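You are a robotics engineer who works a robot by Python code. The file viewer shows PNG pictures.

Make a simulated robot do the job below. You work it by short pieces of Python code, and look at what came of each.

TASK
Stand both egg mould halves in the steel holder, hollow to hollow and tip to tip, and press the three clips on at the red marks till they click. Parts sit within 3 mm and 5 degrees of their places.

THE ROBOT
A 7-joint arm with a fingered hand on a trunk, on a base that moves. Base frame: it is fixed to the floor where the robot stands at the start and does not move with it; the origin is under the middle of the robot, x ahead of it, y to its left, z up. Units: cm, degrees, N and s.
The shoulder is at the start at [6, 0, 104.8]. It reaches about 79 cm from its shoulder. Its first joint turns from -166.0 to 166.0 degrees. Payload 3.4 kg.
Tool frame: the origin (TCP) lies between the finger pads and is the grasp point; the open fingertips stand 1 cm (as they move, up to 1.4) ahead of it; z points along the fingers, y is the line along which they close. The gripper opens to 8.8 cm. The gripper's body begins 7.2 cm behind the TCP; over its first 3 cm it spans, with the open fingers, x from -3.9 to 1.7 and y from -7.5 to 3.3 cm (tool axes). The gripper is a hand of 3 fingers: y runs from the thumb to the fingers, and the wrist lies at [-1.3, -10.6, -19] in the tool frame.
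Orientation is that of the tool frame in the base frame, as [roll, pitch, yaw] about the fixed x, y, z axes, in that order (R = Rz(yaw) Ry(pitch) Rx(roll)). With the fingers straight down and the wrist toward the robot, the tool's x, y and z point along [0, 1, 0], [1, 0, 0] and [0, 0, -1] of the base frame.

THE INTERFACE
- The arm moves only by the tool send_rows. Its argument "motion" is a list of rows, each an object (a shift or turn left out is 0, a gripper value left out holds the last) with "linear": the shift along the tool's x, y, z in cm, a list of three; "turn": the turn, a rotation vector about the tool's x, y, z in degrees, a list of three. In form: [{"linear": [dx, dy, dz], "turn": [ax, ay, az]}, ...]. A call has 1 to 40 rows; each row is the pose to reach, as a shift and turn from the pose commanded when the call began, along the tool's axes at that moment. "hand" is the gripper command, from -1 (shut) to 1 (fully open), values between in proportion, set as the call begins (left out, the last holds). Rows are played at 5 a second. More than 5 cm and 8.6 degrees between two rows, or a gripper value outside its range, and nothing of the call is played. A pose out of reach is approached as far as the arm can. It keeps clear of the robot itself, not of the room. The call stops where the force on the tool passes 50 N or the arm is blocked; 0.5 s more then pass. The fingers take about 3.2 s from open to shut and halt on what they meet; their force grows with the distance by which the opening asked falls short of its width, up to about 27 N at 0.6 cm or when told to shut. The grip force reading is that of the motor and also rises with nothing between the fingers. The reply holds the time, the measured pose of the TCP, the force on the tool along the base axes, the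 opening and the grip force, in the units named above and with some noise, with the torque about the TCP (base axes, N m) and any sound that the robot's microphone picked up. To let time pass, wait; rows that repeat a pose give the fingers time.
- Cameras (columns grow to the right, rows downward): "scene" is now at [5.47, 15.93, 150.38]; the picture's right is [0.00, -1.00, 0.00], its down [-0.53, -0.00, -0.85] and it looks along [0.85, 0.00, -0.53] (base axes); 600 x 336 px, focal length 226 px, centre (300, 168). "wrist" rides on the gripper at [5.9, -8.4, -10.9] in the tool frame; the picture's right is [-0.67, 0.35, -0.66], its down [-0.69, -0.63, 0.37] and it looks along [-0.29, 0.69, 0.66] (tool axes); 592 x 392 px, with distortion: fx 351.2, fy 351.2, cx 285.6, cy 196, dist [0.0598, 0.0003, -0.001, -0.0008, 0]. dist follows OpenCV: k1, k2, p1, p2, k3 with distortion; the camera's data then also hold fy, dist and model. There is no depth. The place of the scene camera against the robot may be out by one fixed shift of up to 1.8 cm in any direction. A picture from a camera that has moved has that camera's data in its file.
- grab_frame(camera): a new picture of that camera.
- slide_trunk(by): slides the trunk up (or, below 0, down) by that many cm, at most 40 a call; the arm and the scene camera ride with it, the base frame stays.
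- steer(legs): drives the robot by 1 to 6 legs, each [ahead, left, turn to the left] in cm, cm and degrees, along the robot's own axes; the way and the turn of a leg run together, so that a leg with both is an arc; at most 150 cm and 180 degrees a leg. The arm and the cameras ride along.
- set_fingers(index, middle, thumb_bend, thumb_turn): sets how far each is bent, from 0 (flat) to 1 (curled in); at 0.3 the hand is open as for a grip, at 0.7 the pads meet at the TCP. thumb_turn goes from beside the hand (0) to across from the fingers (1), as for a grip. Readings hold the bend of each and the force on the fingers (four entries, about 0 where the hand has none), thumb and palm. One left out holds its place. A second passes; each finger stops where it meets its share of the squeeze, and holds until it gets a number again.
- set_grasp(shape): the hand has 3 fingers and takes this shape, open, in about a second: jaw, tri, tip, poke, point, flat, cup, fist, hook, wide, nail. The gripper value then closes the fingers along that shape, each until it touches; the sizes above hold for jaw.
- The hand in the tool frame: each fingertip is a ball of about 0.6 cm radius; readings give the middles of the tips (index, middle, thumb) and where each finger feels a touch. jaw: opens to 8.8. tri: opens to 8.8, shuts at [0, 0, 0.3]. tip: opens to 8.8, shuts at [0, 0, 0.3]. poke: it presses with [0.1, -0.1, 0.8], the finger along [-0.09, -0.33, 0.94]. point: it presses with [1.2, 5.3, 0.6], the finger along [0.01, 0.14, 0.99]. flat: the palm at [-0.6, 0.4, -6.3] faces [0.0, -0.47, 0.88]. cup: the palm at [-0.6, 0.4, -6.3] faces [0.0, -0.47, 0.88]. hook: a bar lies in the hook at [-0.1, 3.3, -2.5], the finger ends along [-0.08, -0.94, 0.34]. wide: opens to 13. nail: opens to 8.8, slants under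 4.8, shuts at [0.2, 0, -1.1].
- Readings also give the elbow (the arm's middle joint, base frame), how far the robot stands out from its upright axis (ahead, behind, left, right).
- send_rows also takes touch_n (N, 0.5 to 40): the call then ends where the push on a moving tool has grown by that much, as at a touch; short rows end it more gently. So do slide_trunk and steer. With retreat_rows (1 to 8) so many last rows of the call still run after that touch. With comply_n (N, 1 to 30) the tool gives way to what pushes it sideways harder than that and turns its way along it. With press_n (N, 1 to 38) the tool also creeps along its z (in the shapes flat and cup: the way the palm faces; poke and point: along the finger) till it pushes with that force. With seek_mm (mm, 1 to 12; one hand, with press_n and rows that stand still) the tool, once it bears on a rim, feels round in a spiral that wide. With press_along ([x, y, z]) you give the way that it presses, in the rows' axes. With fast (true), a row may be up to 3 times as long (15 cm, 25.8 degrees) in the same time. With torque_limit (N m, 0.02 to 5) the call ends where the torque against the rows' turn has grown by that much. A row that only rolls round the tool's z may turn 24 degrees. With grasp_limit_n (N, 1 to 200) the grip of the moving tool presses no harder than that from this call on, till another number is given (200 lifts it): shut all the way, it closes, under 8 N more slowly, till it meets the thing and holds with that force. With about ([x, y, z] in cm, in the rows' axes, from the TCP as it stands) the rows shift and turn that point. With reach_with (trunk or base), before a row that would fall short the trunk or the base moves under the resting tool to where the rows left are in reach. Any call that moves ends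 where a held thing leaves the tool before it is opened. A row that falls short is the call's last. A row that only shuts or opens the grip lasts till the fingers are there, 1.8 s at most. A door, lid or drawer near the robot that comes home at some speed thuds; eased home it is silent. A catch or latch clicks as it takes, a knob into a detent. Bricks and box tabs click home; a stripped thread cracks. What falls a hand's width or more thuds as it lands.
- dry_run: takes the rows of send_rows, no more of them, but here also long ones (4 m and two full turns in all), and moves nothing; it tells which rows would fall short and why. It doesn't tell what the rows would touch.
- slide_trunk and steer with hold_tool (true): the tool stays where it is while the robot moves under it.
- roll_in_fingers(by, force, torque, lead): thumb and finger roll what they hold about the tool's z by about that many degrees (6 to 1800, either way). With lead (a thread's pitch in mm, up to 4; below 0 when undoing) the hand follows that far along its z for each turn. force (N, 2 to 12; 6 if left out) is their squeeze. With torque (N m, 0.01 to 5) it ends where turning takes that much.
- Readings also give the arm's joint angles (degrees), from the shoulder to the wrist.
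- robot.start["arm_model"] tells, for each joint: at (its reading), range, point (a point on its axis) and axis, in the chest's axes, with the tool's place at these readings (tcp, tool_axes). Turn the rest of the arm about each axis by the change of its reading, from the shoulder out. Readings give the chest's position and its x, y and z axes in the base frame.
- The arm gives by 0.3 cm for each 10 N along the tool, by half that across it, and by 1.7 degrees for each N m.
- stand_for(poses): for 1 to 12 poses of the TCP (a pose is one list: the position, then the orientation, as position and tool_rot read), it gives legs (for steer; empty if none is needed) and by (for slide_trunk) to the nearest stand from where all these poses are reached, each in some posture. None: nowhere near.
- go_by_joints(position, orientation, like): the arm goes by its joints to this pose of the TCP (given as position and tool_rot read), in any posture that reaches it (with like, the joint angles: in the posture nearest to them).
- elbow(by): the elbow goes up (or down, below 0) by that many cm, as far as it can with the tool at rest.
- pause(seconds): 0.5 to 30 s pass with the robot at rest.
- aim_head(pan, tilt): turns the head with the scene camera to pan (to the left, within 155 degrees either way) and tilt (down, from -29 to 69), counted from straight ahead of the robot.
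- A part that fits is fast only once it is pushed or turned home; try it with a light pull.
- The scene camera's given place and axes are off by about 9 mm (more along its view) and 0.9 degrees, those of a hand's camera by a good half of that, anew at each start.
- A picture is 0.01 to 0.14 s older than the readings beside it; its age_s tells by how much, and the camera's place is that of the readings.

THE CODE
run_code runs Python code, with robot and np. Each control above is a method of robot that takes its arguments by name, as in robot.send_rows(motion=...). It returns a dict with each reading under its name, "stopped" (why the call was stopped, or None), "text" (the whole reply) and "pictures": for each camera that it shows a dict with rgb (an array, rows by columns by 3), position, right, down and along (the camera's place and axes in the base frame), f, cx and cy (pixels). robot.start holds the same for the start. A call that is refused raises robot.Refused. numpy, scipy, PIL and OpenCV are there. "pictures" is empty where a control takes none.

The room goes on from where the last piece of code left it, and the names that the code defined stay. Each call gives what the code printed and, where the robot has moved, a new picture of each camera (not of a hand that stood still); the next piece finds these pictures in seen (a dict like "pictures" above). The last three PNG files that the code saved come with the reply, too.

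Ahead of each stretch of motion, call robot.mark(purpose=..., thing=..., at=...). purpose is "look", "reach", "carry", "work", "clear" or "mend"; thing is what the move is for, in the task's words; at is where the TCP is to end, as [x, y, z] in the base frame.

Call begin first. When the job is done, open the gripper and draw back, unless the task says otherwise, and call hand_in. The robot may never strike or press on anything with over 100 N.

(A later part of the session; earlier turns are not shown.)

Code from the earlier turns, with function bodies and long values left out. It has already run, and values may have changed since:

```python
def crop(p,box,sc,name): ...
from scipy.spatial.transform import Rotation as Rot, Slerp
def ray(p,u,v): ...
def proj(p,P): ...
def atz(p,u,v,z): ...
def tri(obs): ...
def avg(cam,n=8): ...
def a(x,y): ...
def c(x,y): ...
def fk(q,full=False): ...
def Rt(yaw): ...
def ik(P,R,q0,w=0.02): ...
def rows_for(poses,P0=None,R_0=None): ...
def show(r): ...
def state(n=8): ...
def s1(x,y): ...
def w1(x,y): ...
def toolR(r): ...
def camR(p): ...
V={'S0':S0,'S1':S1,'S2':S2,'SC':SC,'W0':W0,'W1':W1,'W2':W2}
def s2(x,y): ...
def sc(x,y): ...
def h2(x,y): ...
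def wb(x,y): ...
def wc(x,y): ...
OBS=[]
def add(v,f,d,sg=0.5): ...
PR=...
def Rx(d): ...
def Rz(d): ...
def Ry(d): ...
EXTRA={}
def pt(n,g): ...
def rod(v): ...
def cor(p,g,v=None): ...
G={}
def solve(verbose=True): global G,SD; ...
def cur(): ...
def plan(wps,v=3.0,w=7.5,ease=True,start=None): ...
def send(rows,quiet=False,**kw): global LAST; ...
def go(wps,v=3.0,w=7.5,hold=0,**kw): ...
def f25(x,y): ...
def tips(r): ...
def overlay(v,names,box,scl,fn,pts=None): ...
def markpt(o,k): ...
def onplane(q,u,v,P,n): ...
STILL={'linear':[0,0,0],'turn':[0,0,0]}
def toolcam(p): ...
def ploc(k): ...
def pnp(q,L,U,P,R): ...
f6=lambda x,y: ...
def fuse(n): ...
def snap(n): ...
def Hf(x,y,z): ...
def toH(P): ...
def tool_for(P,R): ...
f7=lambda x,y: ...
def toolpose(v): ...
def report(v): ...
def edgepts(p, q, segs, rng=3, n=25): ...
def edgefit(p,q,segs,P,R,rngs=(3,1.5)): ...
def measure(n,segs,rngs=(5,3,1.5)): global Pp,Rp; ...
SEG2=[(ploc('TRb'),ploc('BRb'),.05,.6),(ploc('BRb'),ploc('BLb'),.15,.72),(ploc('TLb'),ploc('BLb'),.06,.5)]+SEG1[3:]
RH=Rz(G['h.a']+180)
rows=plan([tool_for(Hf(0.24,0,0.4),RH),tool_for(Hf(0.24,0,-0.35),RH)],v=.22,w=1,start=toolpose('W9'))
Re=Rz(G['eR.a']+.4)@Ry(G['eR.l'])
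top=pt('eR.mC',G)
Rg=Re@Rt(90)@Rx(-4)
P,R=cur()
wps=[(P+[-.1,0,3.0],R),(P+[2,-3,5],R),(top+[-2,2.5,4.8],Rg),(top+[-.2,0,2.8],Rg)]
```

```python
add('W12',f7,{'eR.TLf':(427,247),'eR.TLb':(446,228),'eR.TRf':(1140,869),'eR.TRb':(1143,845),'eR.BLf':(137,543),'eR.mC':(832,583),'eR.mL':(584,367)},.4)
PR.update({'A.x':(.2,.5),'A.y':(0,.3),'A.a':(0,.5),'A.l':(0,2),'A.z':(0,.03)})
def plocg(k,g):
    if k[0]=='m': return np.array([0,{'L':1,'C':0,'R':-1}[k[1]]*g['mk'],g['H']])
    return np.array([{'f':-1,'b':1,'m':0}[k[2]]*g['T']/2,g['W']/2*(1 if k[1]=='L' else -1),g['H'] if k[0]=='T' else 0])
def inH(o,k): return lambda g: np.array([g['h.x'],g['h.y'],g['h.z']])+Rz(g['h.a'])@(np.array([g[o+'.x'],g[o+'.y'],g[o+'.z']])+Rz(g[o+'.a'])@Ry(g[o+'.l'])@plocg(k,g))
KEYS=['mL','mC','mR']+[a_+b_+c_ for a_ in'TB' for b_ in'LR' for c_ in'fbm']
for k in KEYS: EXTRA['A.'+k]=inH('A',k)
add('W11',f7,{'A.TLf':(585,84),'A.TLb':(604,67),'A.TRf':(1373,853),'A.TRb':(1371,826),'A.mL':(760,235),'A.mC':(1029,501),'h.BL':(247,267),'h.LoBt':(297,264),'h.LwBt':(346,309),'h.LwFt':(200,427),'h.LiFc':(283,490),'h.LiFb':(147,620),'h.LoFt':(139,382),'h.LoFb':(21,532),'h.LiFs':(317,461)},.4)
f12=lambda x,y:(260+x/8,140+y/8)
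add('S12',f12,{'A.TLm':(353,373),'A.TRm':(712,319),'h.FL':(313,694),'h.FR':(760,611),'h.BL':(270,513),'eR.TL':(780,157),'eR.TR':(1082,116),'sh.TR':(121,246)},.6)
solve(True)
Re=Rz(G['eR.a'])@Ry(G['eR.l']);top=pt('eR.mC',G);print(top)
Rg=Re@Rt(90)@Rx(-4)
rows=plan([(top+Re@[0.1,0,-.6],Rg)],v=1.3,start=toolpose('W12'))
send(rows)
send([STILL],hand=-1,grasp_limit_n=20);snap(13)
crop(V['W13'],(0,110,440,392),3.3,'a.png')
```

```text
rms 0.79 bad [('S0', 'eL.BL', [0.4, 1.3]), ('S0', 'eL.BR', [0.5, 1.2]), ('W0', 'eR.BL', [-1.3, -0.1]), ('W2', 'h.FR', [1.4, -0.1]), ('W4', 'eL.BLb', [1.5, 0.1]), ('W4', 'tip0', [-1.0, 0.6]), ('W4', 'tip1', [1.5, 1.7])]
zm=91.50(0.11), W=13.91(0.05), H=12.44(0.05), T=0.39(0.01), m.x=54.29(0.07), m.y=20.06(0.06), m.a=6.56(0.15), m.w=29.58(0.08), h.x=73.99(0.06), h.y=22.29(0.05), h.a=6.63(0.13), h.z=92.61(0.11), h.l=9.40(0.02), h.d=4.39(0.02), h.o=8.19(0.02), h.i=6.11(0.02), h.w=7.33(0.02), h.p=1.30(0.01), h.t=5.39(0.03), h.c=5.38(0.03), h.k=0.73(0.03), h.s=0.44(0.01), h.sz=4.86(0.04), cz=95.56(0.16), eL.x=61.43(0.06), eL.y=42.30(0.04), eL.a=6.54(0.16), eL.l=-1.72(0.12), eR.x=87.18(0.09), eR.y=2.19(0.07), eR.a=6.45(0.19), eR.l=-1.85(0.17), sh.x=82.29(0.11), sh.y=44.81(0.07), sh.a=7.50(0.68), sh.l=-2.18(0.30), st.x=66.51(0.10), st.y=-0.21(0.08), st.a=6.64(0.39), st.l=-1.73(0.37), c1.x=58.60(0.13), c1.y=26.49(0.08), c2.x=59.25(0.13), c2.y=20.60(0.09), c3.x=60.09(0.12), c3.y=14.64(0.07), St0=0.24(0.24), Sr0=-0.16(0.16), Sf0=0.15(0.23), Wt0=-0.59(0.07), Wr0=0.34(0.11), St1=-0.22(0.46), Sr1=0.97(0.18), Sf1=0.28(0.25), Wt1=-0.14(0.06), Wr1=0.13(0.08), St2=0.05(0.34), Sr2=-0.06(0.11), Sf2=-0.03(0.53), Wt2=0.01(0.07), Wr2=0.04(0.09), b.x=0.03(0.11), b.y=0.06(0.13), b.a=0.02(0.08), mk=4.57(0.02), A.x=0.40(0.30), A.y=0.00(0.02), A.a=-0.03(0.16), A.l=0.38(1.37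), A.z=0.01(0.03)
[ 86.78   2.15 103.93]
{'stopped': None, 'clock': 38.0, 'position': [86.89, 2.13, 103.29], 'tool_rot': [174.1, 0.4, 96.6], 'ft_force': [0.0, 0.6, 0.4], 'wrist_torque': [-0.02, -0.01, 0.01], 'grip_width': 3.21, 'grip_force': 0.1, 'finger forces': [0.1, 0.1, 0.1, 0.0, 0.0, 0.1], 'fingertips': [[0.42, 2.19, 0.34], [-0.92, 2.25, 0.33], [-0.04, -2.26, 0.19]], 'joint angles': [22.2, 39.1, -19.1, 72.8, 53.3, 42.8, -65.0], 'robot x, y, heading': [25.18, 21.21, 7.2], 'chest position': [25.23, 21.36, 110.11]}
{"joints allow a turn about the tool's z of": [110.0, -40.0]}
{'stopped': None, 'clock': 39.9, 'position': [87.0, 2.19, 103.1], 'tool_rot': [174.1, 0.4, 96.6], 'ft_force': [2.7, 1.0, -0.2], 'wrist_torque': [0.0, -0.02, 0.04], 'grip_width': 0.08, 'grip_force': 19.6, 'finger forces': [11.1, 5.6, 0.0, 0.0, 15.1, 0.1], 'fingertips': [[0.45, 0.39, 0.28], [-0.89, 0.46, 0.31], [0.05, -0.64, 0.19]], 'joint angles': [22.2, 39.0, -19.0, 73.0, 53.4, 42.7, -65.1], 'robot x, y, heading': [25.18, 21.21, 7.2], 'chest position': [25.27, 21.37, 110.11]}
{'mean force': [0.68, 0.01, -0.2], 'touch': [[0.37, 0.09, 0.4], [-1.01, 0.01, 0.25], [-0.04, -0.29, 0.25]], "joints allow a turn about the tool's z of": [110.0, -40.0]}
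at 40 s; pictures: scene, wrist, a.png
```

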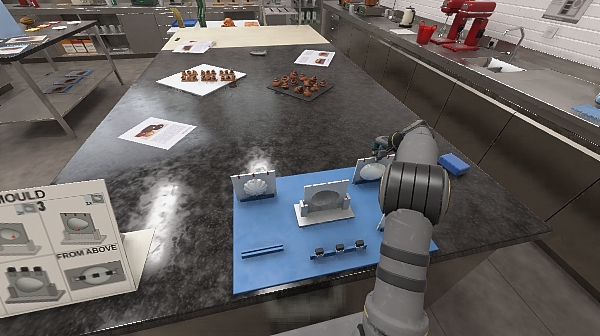

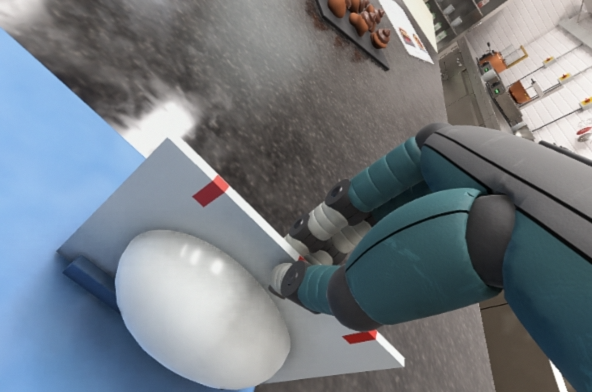

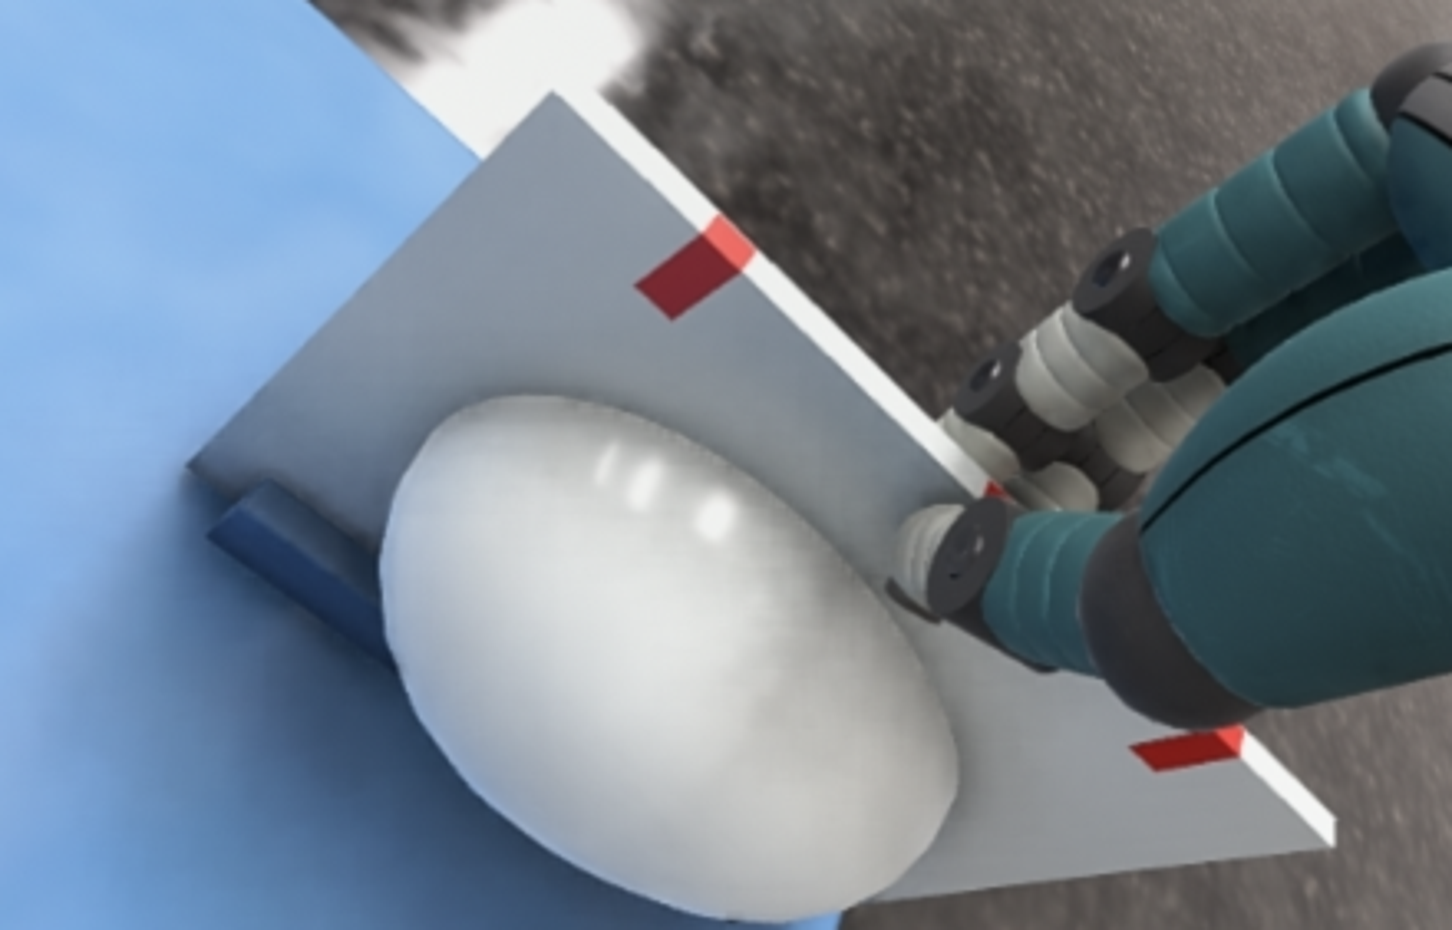

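```python
Rn=Rt(90).T
P,R=toolpose('W13')
Rp=R.T@Re;Pp=R.T@(np.array([G['eR.x'],G['eR.y'],G['zm']])-P)
SEG3=[(ploc('TLf'),ploc('BLf'),.03,.97),(ploc('BLf'),ploc('BRf'),.02,.33),(ploc('TRf'),ploc('BRf'),.03,.55),(ploc('TLf'),ploc('TRf'),.01,.4),(ploc('TLb'),ploc('TRb'),.03,.38),(ploc('TLf'),ploc('TRf'),.88,.99),(ploc('TLb'),ploc('TRb'),.88,.99)]
measure(13,SEG3[:1]+SEG3[2:])
robot.mark(purpose='carry',thing='second egg mould half to the steel holder',at=[73.8,22.3,106.2])
P,R=cur()
go([(P+[-.06,0,2],R),(P+[-.6,0,4.5],R),(P+[-4.5,0,8.2],R)],v=1.5);snap(14)
measure(14,SEG3,(12,8,5,3,1.5))
crop(V['W14'],(0,110,440,392),3.3,'a.png')
```

```text
in hand [ 0.2  -0.84 11.58] [3.2  0.44 0.02] rms 0.32
BRm [ 10.96 -28.33  -1.12]
BLm [ 10.96 -14.42  -1.1 ]
TRm [ 10.36 -28.35  11.3 ]
TLm [ 10.36 -14.43  11.32]
{'stopped': None, 'clock': 42.1, 'position': [82.29, 2.16, 111.59], 'tool_rot': [174.4, 0.3, 96.5], 'ft_force': [-0.3, 0.0, -1.8], 'wrist_torque': [0.03, 0.01, -0.04], 'grip_width': 0.01, 'grip_force': 20.1, 'finger forces': [12.1, 6.3, 0.1, 0.1, 18.6, 0.1], 'fingertips': [[0.47, 0.28, 0.35], [-1.01, 0.4, 0.3], [0.05, -0.64, 0.19]], 'joint angles': [20.6, 26.1, -23.0, 77.2, 46.2, 50.7, -59.4], 'robot x, y, heading': [25.18, 21.21, 7.2], 'chest position': [25.23, 21.36, 110.11]}
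{'touch': [[0.51, 0.01, 0.3], [-1.04, 0.0, 0.25], [-0.02, -0.41, 0.19]], "joints allow a turn about the tool's z of": [120.0, -50.0]}
in hand [-0.01 -1.16 11.6 ] [ 4.44 -0.55  0.23] rms 0.31
BRm [  5.88 -28.03   7.41]
BLm [  5.97 -14.12   7.21]
TRm [  5.63 -27.85  19.85]
TLm [  5.72 -13.94  19.64]
at 42 s; pictures: scene, wrist, a.png
```

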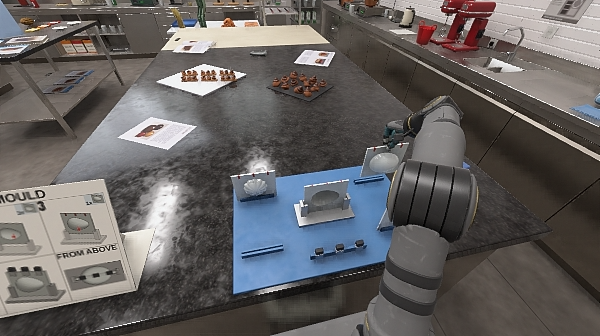

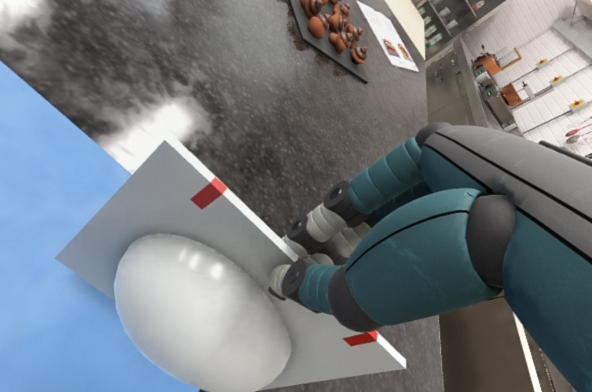

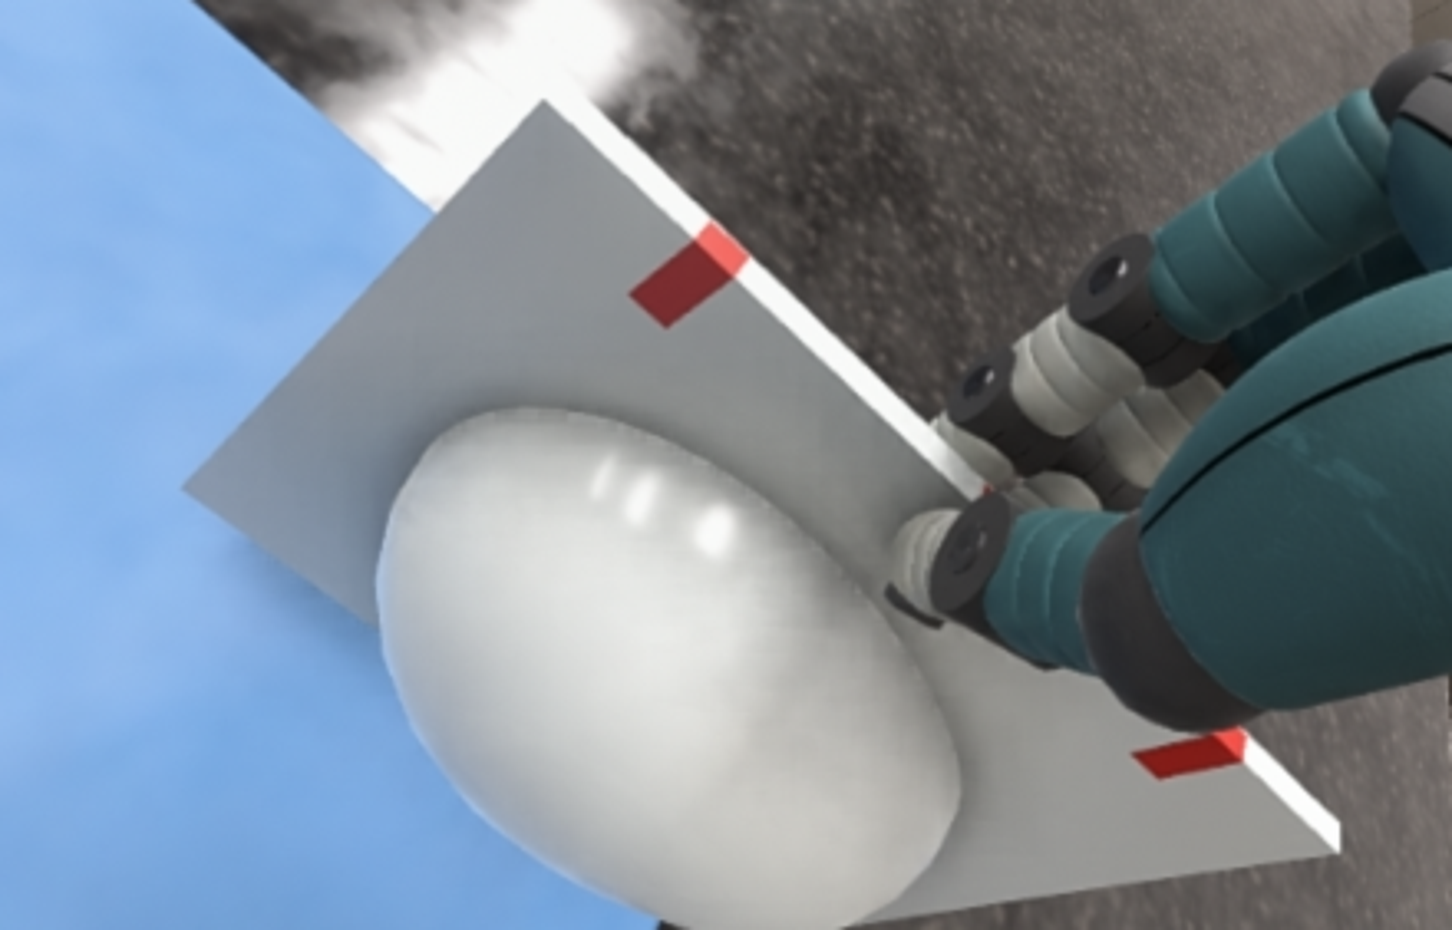

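```python
RH=Rz(G['h.a'])@Ry(-1.0)
wps=[tool_for(Hf(*x),RH) for x in[(0,-19,7.4),(-2.2,-14.5,7.4),(-2.2,-4,7.2),(-1.0,0,6.5)]]
print(robot.dry_run(motion=rows_for(wps,*cur()))['text'])
send(plan(wps,v=2.2,start=toolpose('W14')));snap(15)
measure(15,SEG3,(8,5,3,1.5))
crop(V['W15'],(0,110,440,392),3.3,'a.png')
crop(V['S15'],(260,140,390,240),9,'b.png')
```

```text
every row is in reach
fingertips at the last pose, as now bent (base frame): [[73.4, 22.5, 110.3], [73.7, 21.0, 110.4], [72.5, 21.9, 110.4]]
{'stopped': None, 'clock': 45.8, 'position': [73.05, 21.94, 110.61], 'tool_rot': [174.8, -0.5, 96.9], 'ft_force': [-0.3, 0.3, -1.7], 'wrist_torque': [0.01, -0.01, 0.01], 'grip_width': 0.01, 'grip_force': 20.0, 'finger forces': [11.6, 6.4, 0.0, 0.0, 18.0, 0.1], 'fingertips': [[0.44, 0.25, 0.31], [-0.95, 0.39, 0.29], [-0.07, -0.71, 0.23]], 'joint angles': [8.0, -7.8, -4.7, 118.8, 17.6, 28.7, -24.9], 'robot x, y, heading': [25.18, 21.21, 7.2], 'chest position': [25.18, 21.4, 110.11]}
{'touch': [[0.51, -0.02, 0.26], [-1.04, 0.02, 0.31], [-0.11, -0.42, 0.13]], "joints allow a turn about the tool's z of": [0.0, -140.0]}
in hand [ 0.06 -1.08 11.63] [ 3.88 -0.09 -2.9 ] rms 0.38
BRm [-0.59 -7.04  6.31]
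BLm [-1.35  6.85  6.37]
TRm [-0.89 -7.11 18.74]
TLm [-1.65  6.78 18.81]
at 46 s; pictures: scene, wrist, a.png, b.png
```

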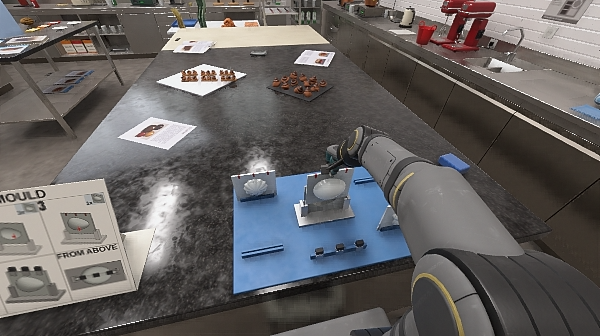

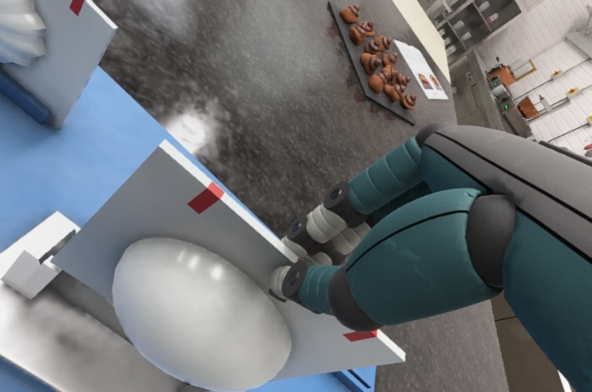

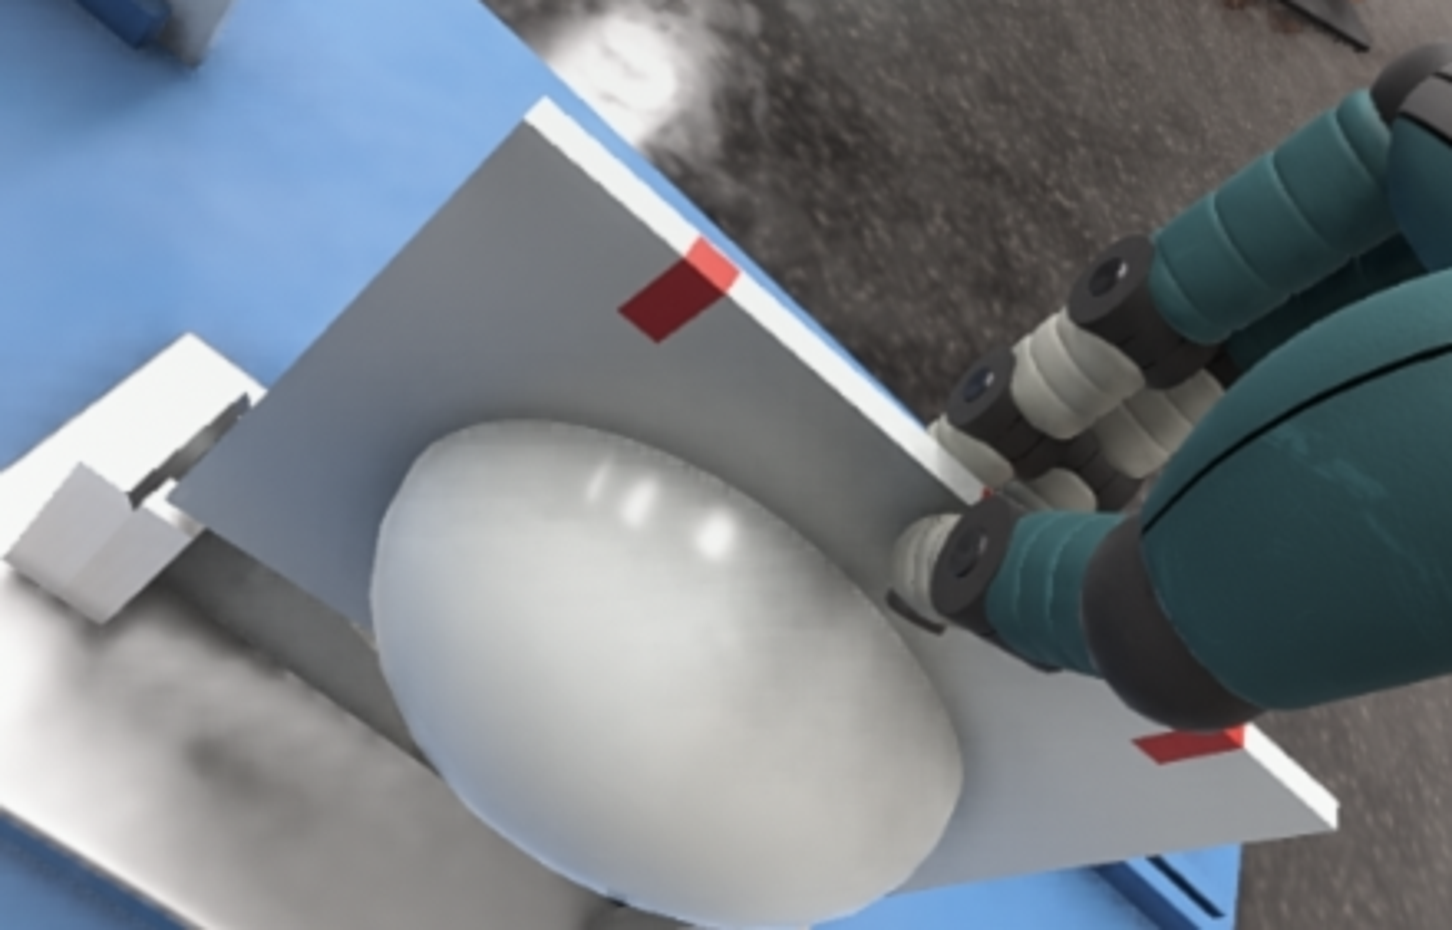

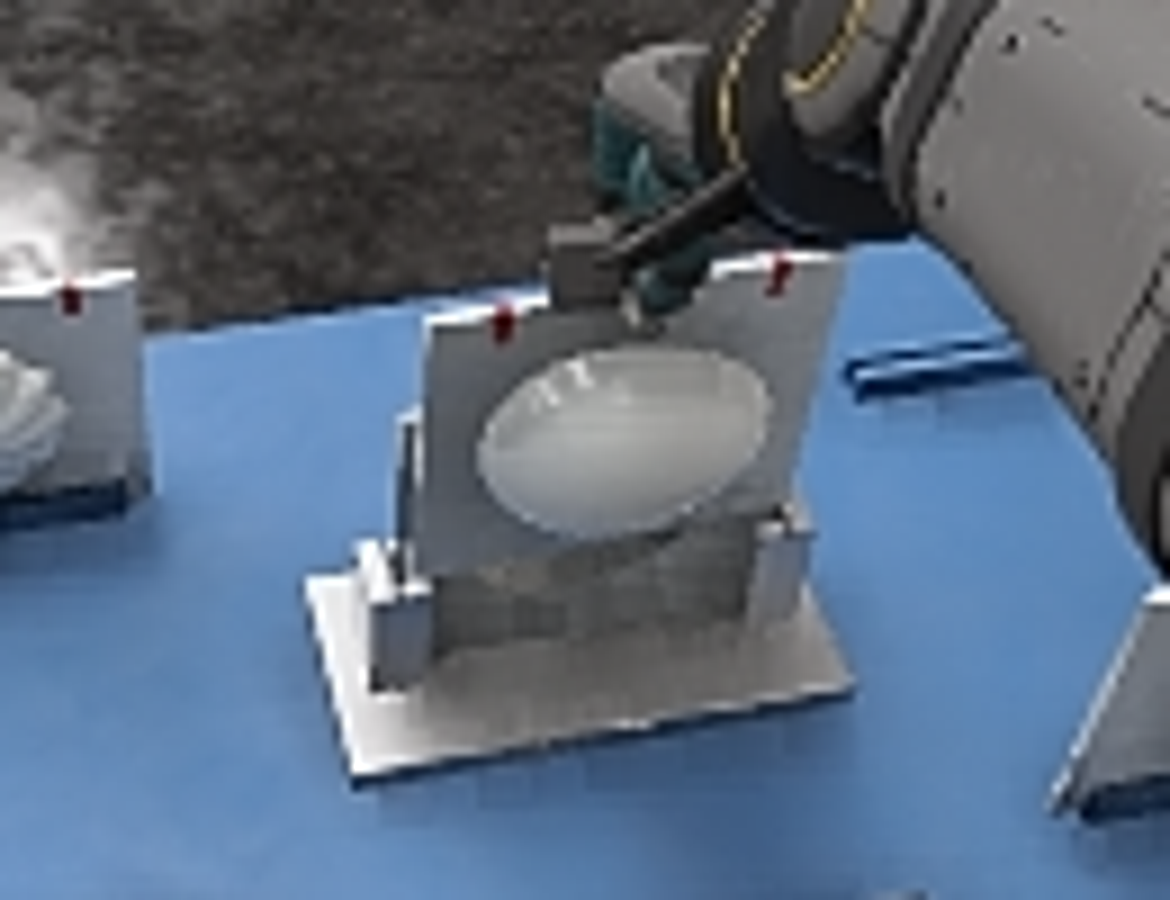

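```python
add('W15',f7,{'h.BL':(190,332),'h.LwBt':(247,393),'h.LwFt':(127,494),'h.LiFc':(192,540),'h.LiFb':(103,626),'h.LoFt':(79,460),'h.LoFb':(3,556)},.4)
solve(False);measure(15,SEG3)
RH=Rz(G['h.a']+.7)@Ry(-0.8)
send(plan([tool_for(Hf(-.2,0,5.9),RH)],v=.3,w=1,start=toolpose('W15')),touch_n=4);snap(16)
measure(16,SEG3,(8,5,3,1.5))
crop(V['W16'],(0,110,440,392),3.3,'a.png')
crop(V['S16'],(260,140,390,240),9,'b.png')
```

```text
rms 0.8 bad [('S0', 'eL.BL', [0.4, 1.3]), ('S0', 'eL.BR', [0.5, 1.2]), ('W0', 'eR.BL', [-1.3, -0.1]), ('W2', 'h.FR', [1.4, -0.1]), ('W4', 'eL.BLb', [1.5, 0.1]), ('W4', 'tip0', [-1.0, 0.6]), ('W4', 'tip1', [1.6, 1.8]), ('W15', 'h.LoFb', [-0.3, 1.2])]
in hand [ 0.06 -1.08 11.62] [ 3.87 -0.06 -2.93] rms 0.38
BRm [-0.52 -7.02  6.35]
BLm [-1.3   6.87  6.43]
TRm [-0.83 -7.11 18.78]
TLm [-1.61  6.78 18.86]
{'stopped': None, 'clock': 47.4, 'position': [73.84, 22.11, 110.1], 'tool_rot': [175.2, -0.1, 94.3], 'ft_force': [0.2, -0.4, -1.2], 'wrist_torque': [0.04, 0.03, -0.01], 'grip_width': 0.01, 'grip_force': 19.8, 'finger forces': [11.6, 6.2, 0.1, 0.0, 17.9, 0.0], 'fingertips': [[0.44, 0.25, 0.31], [-0.95, 0.39, 0.29], [-0.07, -0.71, 0.23]], 'joint angles': [8.9, -6.0, -2.1, 117.7, 11.9, 27.4, -16.7], 'robot x, y, heading': [25.18, 21.21, 7.2], 'chest position': [25.19, 21.4, 110.11]}
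{'touch': [[0.45, 0.04, 0.31], [-0.92, -0.01, 0.36], [-0.11, -0.48, 0.25]], "joints allow a turn about the tool's z of": [0.0, -140.0]}
in hand [ 0.06 -1.11 11.61] [ 4.02 -0.07 -2.91] rms 0.31
BRm [-0.21 -6.96  5.82]
BLm [-0.35  6.95  5.81]
TRm [-0.38 -6.95 18.25]
TLm [-0.52  6.96 18.24]
at 47 s; pictures: scene, wrist, a.png, b.png
```

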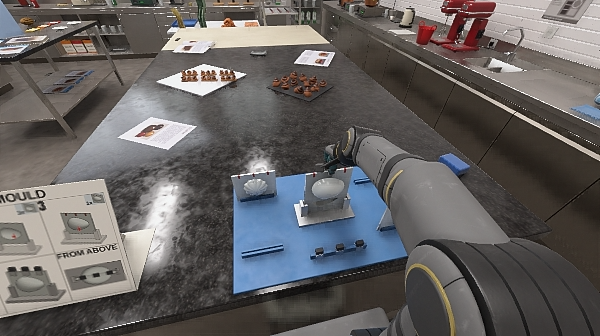

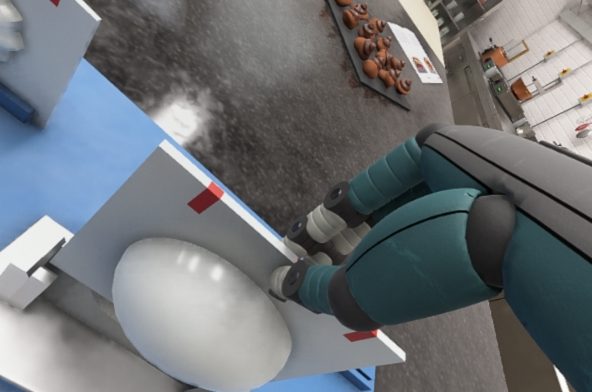

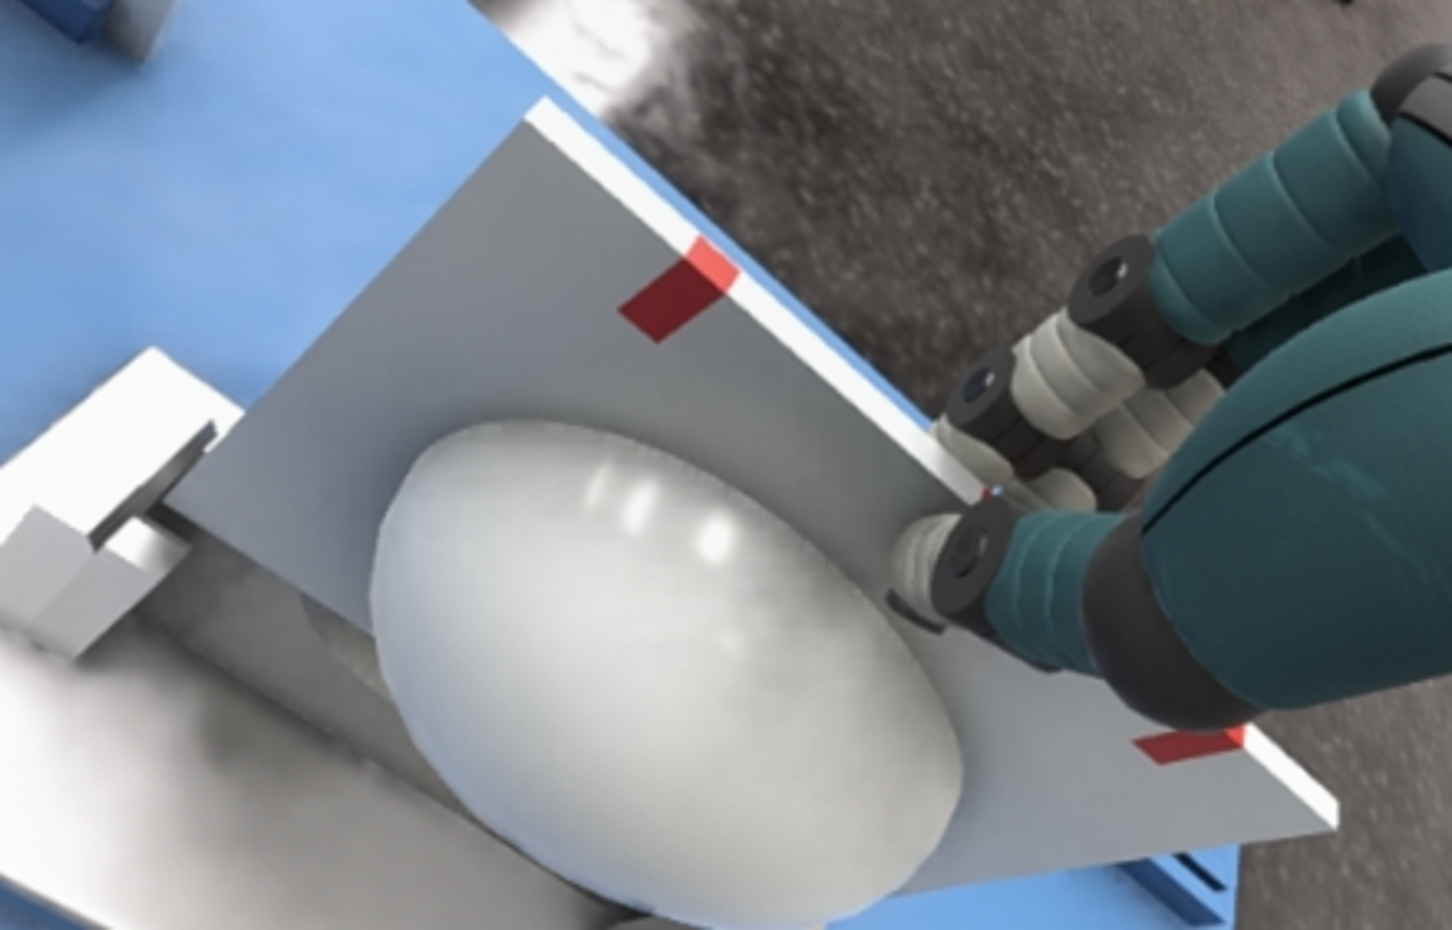

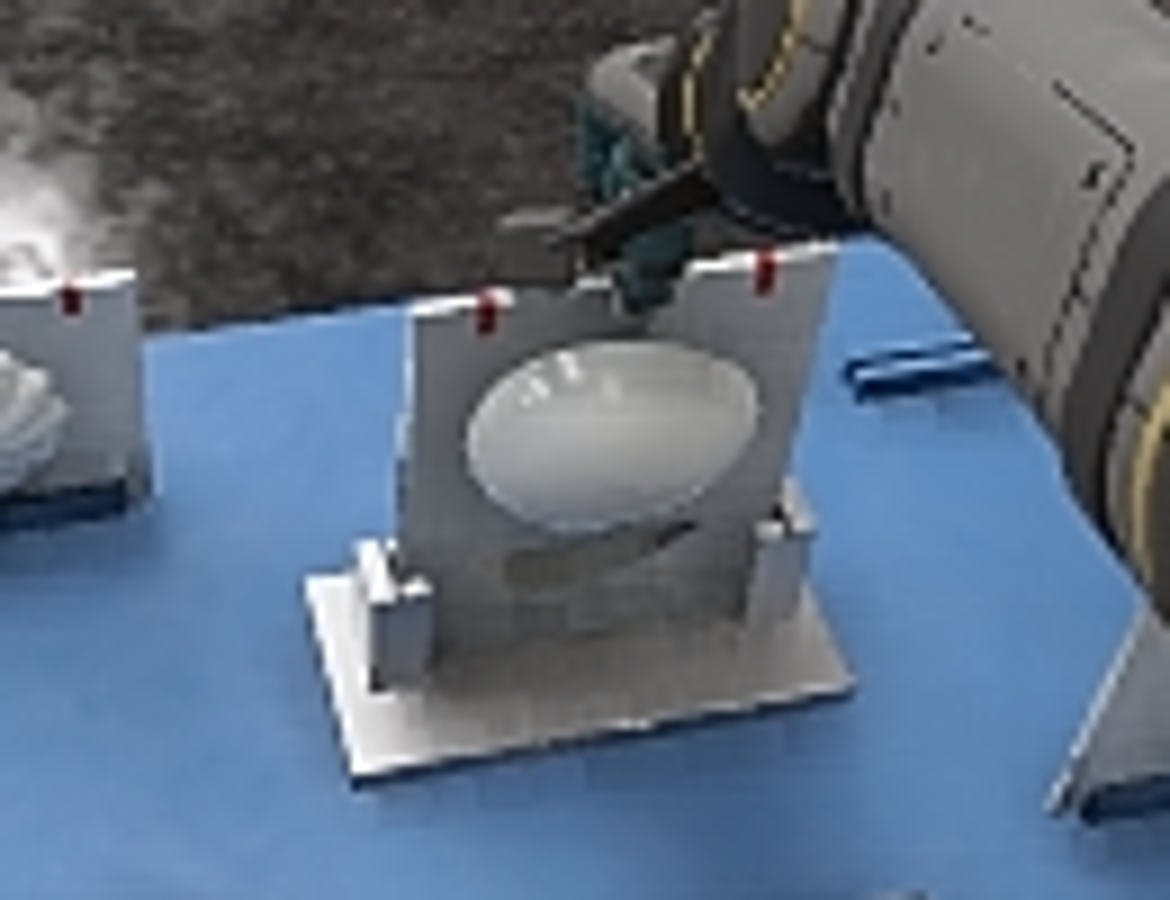

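```python
RH=Rz(G['h.a']+.2)@Ry(-0.3)
send(plan([tool_for(Hf(-.18,0,5.0),RH),tool_for(Hf(-.2,0,4.0),RH),tool_for(Hf(-.2,0,2.0),RH)],v=.4,w=1,start=toolpose('W16')),touch_n=4);snap(17)
SEG4=[(ploc('TLf'),ploc('BLf'),.03,.65),(ploc('BLf'),ploc('BRf'),.15,.33)]+SEG3[2:]
measure(17,SEG4,(8,5,3,1.5))
crop(V['W17'],(0,110,440,392),3.3,'a.png')
crop(V['S17'],(260,140,390,240),9,'b.png')
```

```text
{'stopped': None, 'clock': 50.0, 'position': [74.04, 22.31, 106.49], 'tool_rot': [175.6, -0.1, 94.2], 'ft_force': [0.5, -0.6, 0.1], 'wrist_torque': [0.03, 0.02, -0.05], 'grip_width': 0.01, 'grip_force': 19.8, 'finger forces': [12.2, 5.6, 0.0, 0.0, 17.9, 0.0], 'fingertips': [[0.44, 0.25, 0.31], [-0.81, 0.35, 0.33], [-0.16, -0.66, 0.12]], 'joint angles': [8.3, -2.5, -2.7, 121.1, 15.3, 21.1, -20.4], 'robot x, y, heading': [25.18, 21.21, 7.2], 'chest position': [25.19, 21.4, 110.11]}
{'touch': [[0.43, 0.05, 0.37], [-0.87, -0.01, 0.2], [-0.06, -0.44, 0.15]], "joints allow a turn about the tool's z of": [0.0, 0.0]}
in hand [ 0.14 -1.35 11.59] [ 5.25  0.21 -2.49] rms 0.34
BRm [-0.34 -6.79  2.18]
BLm [-0.35  7.12  2.25]
TRm [-0.15 -6.86 14.61]
TLm [-0.16  7.05 14.69]
at 50 s; pictures: scene, wrist, a.png, b.png
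```

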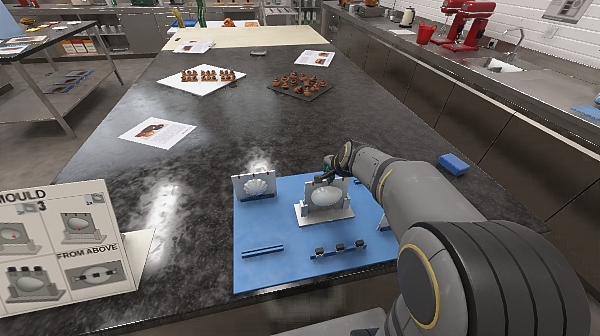

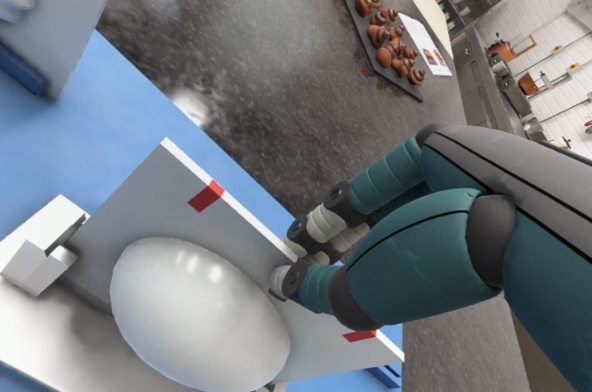

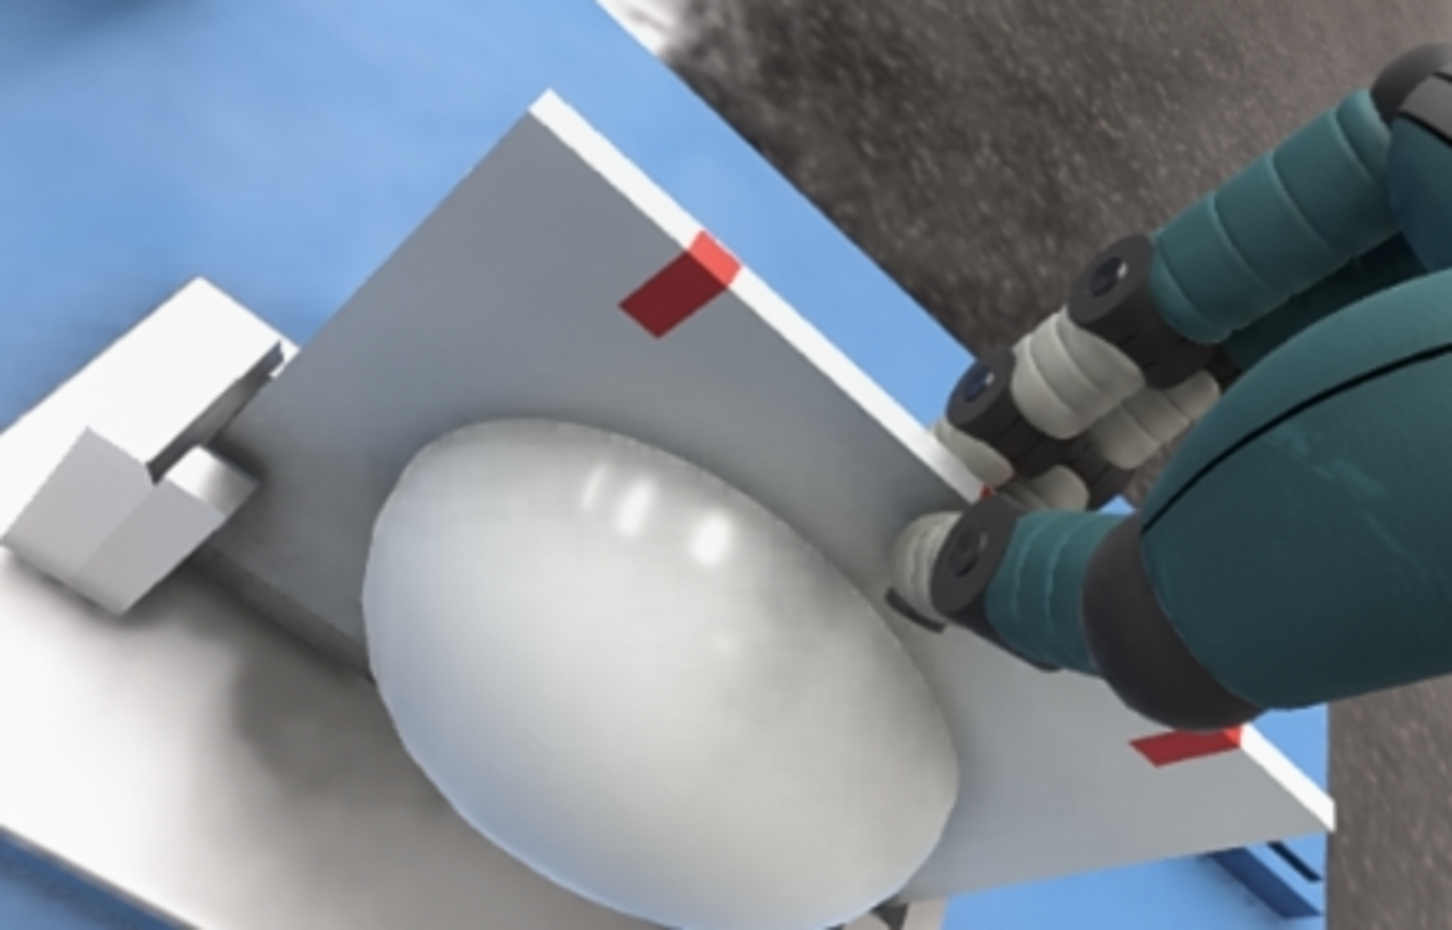

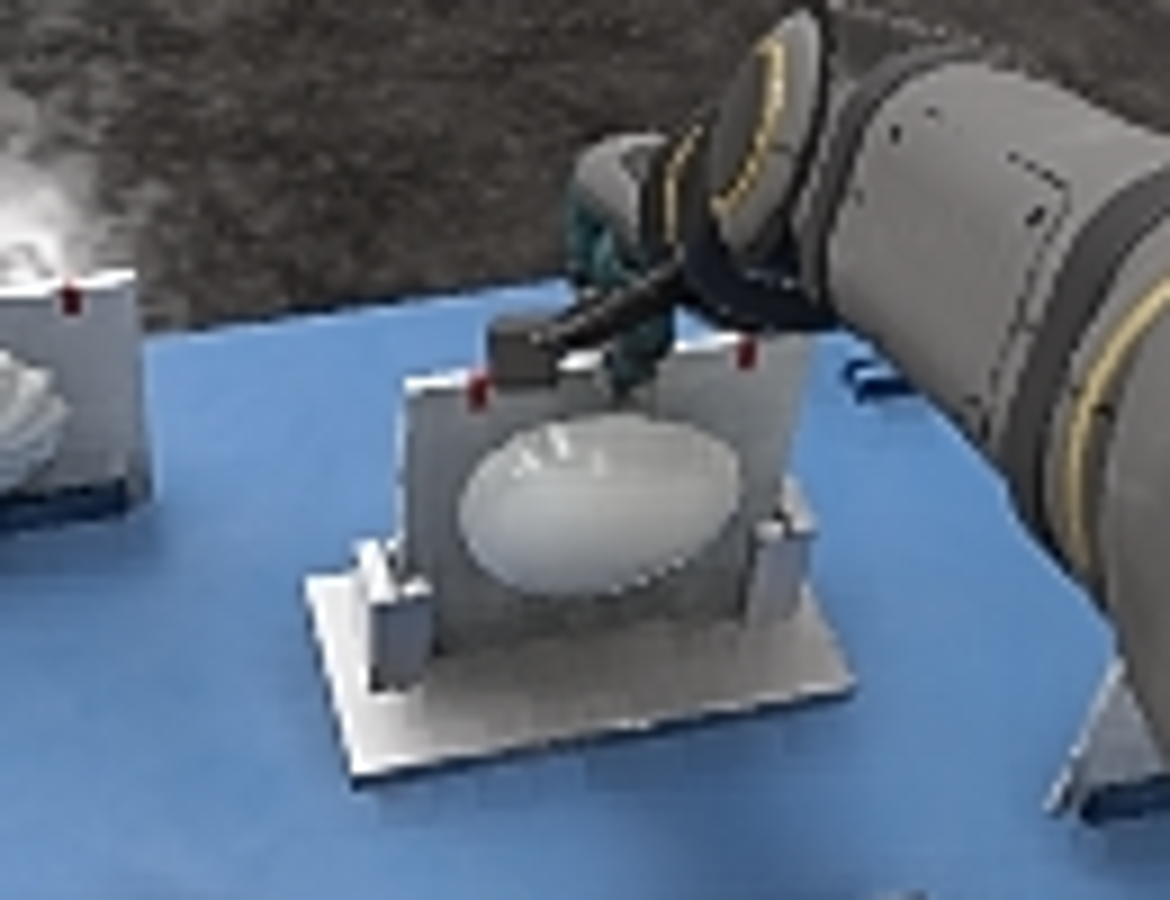

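```python
P,R=cur()
send(plan([(P+[0,0,-.5],R)],v=.25),touch_n=3)
robot.mark(purpose='clear',thing='second egg mould half',at=[74,22.3,106])
send([STILL],hand=-0.3);snap(18)
crop(V['W18'],(0,110,440,392),3.3,'a.png')
crop(V['S18'],(260,140,390,240),9,'b.png')
```

```text
{'stopped': None, 'clock': 51.2, 'position': [74.08, 22.32, 105.8], 'tool_rot': [175.6, -0.3, 94.2], 'ft_force': [-0.3, 0.3, 1.0], 'wrist_torque': [-0.01, 0.0, -0.03], 'grip_width': 0.01, 'grip_force': 19.5, 'finger forces': [12.0, 7.7, 0.0, 0.0, 17.9, 0.0], 'fingertips': [[0.44, 0.25, 0.31], [-0.81, 0.35, 0.33], [0.06, -0.79, 0.15]], 'joint angles': [8.2, -2.0, -2.8, 121.7, 16.1, 20.0, -21.2], 'robot x, y, heading': [25.18, 21.21, 7.2], 'chest position': [25.18, 21.41, 110.12]}
{'touch': [[0.48, 0.02, 0.26], [-0.84, 0.11, 0.48], [-0.02, -0.4, 0.19]], "joints allow a turn about the tool's z of": [0.0, 0.0]}
{'stopped': None, 'clock': 52.7, 'position': [74.08, 22.29, 105.76], 'tool_rot': [175.6, -0.2, 94.3], 'ft_force': [0.6, 0.1, -0.1], 'wrist_torque': [0.02, 0.02, 0.01], 'grip_width': 3.15, 'grip_force': 0.1, 'finger forces': [0.1, 0.0, 0.1, 0.0, 0.1, 0.0], 'fingertips': [[0.48, 2.12, 0.26], [-0.95, 2.18, 0.33], [0.01, -2.22, 0.23]], 'joint angles': [8.2, -2.0, -2.8, 121.7, 16.3, 20.0, -21.4], 'robot x, y, heading': [25.18, 21.21, 7.2], 'chest position': [25.18, 21.4, 110.11]}
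{'mean force': [0.1, -0.03, 0.49], "joints allow a turn about the tool's z of": [0.0, 0.0]}
at 53 s; pictures: scene, wrist, a.png, b.png
```

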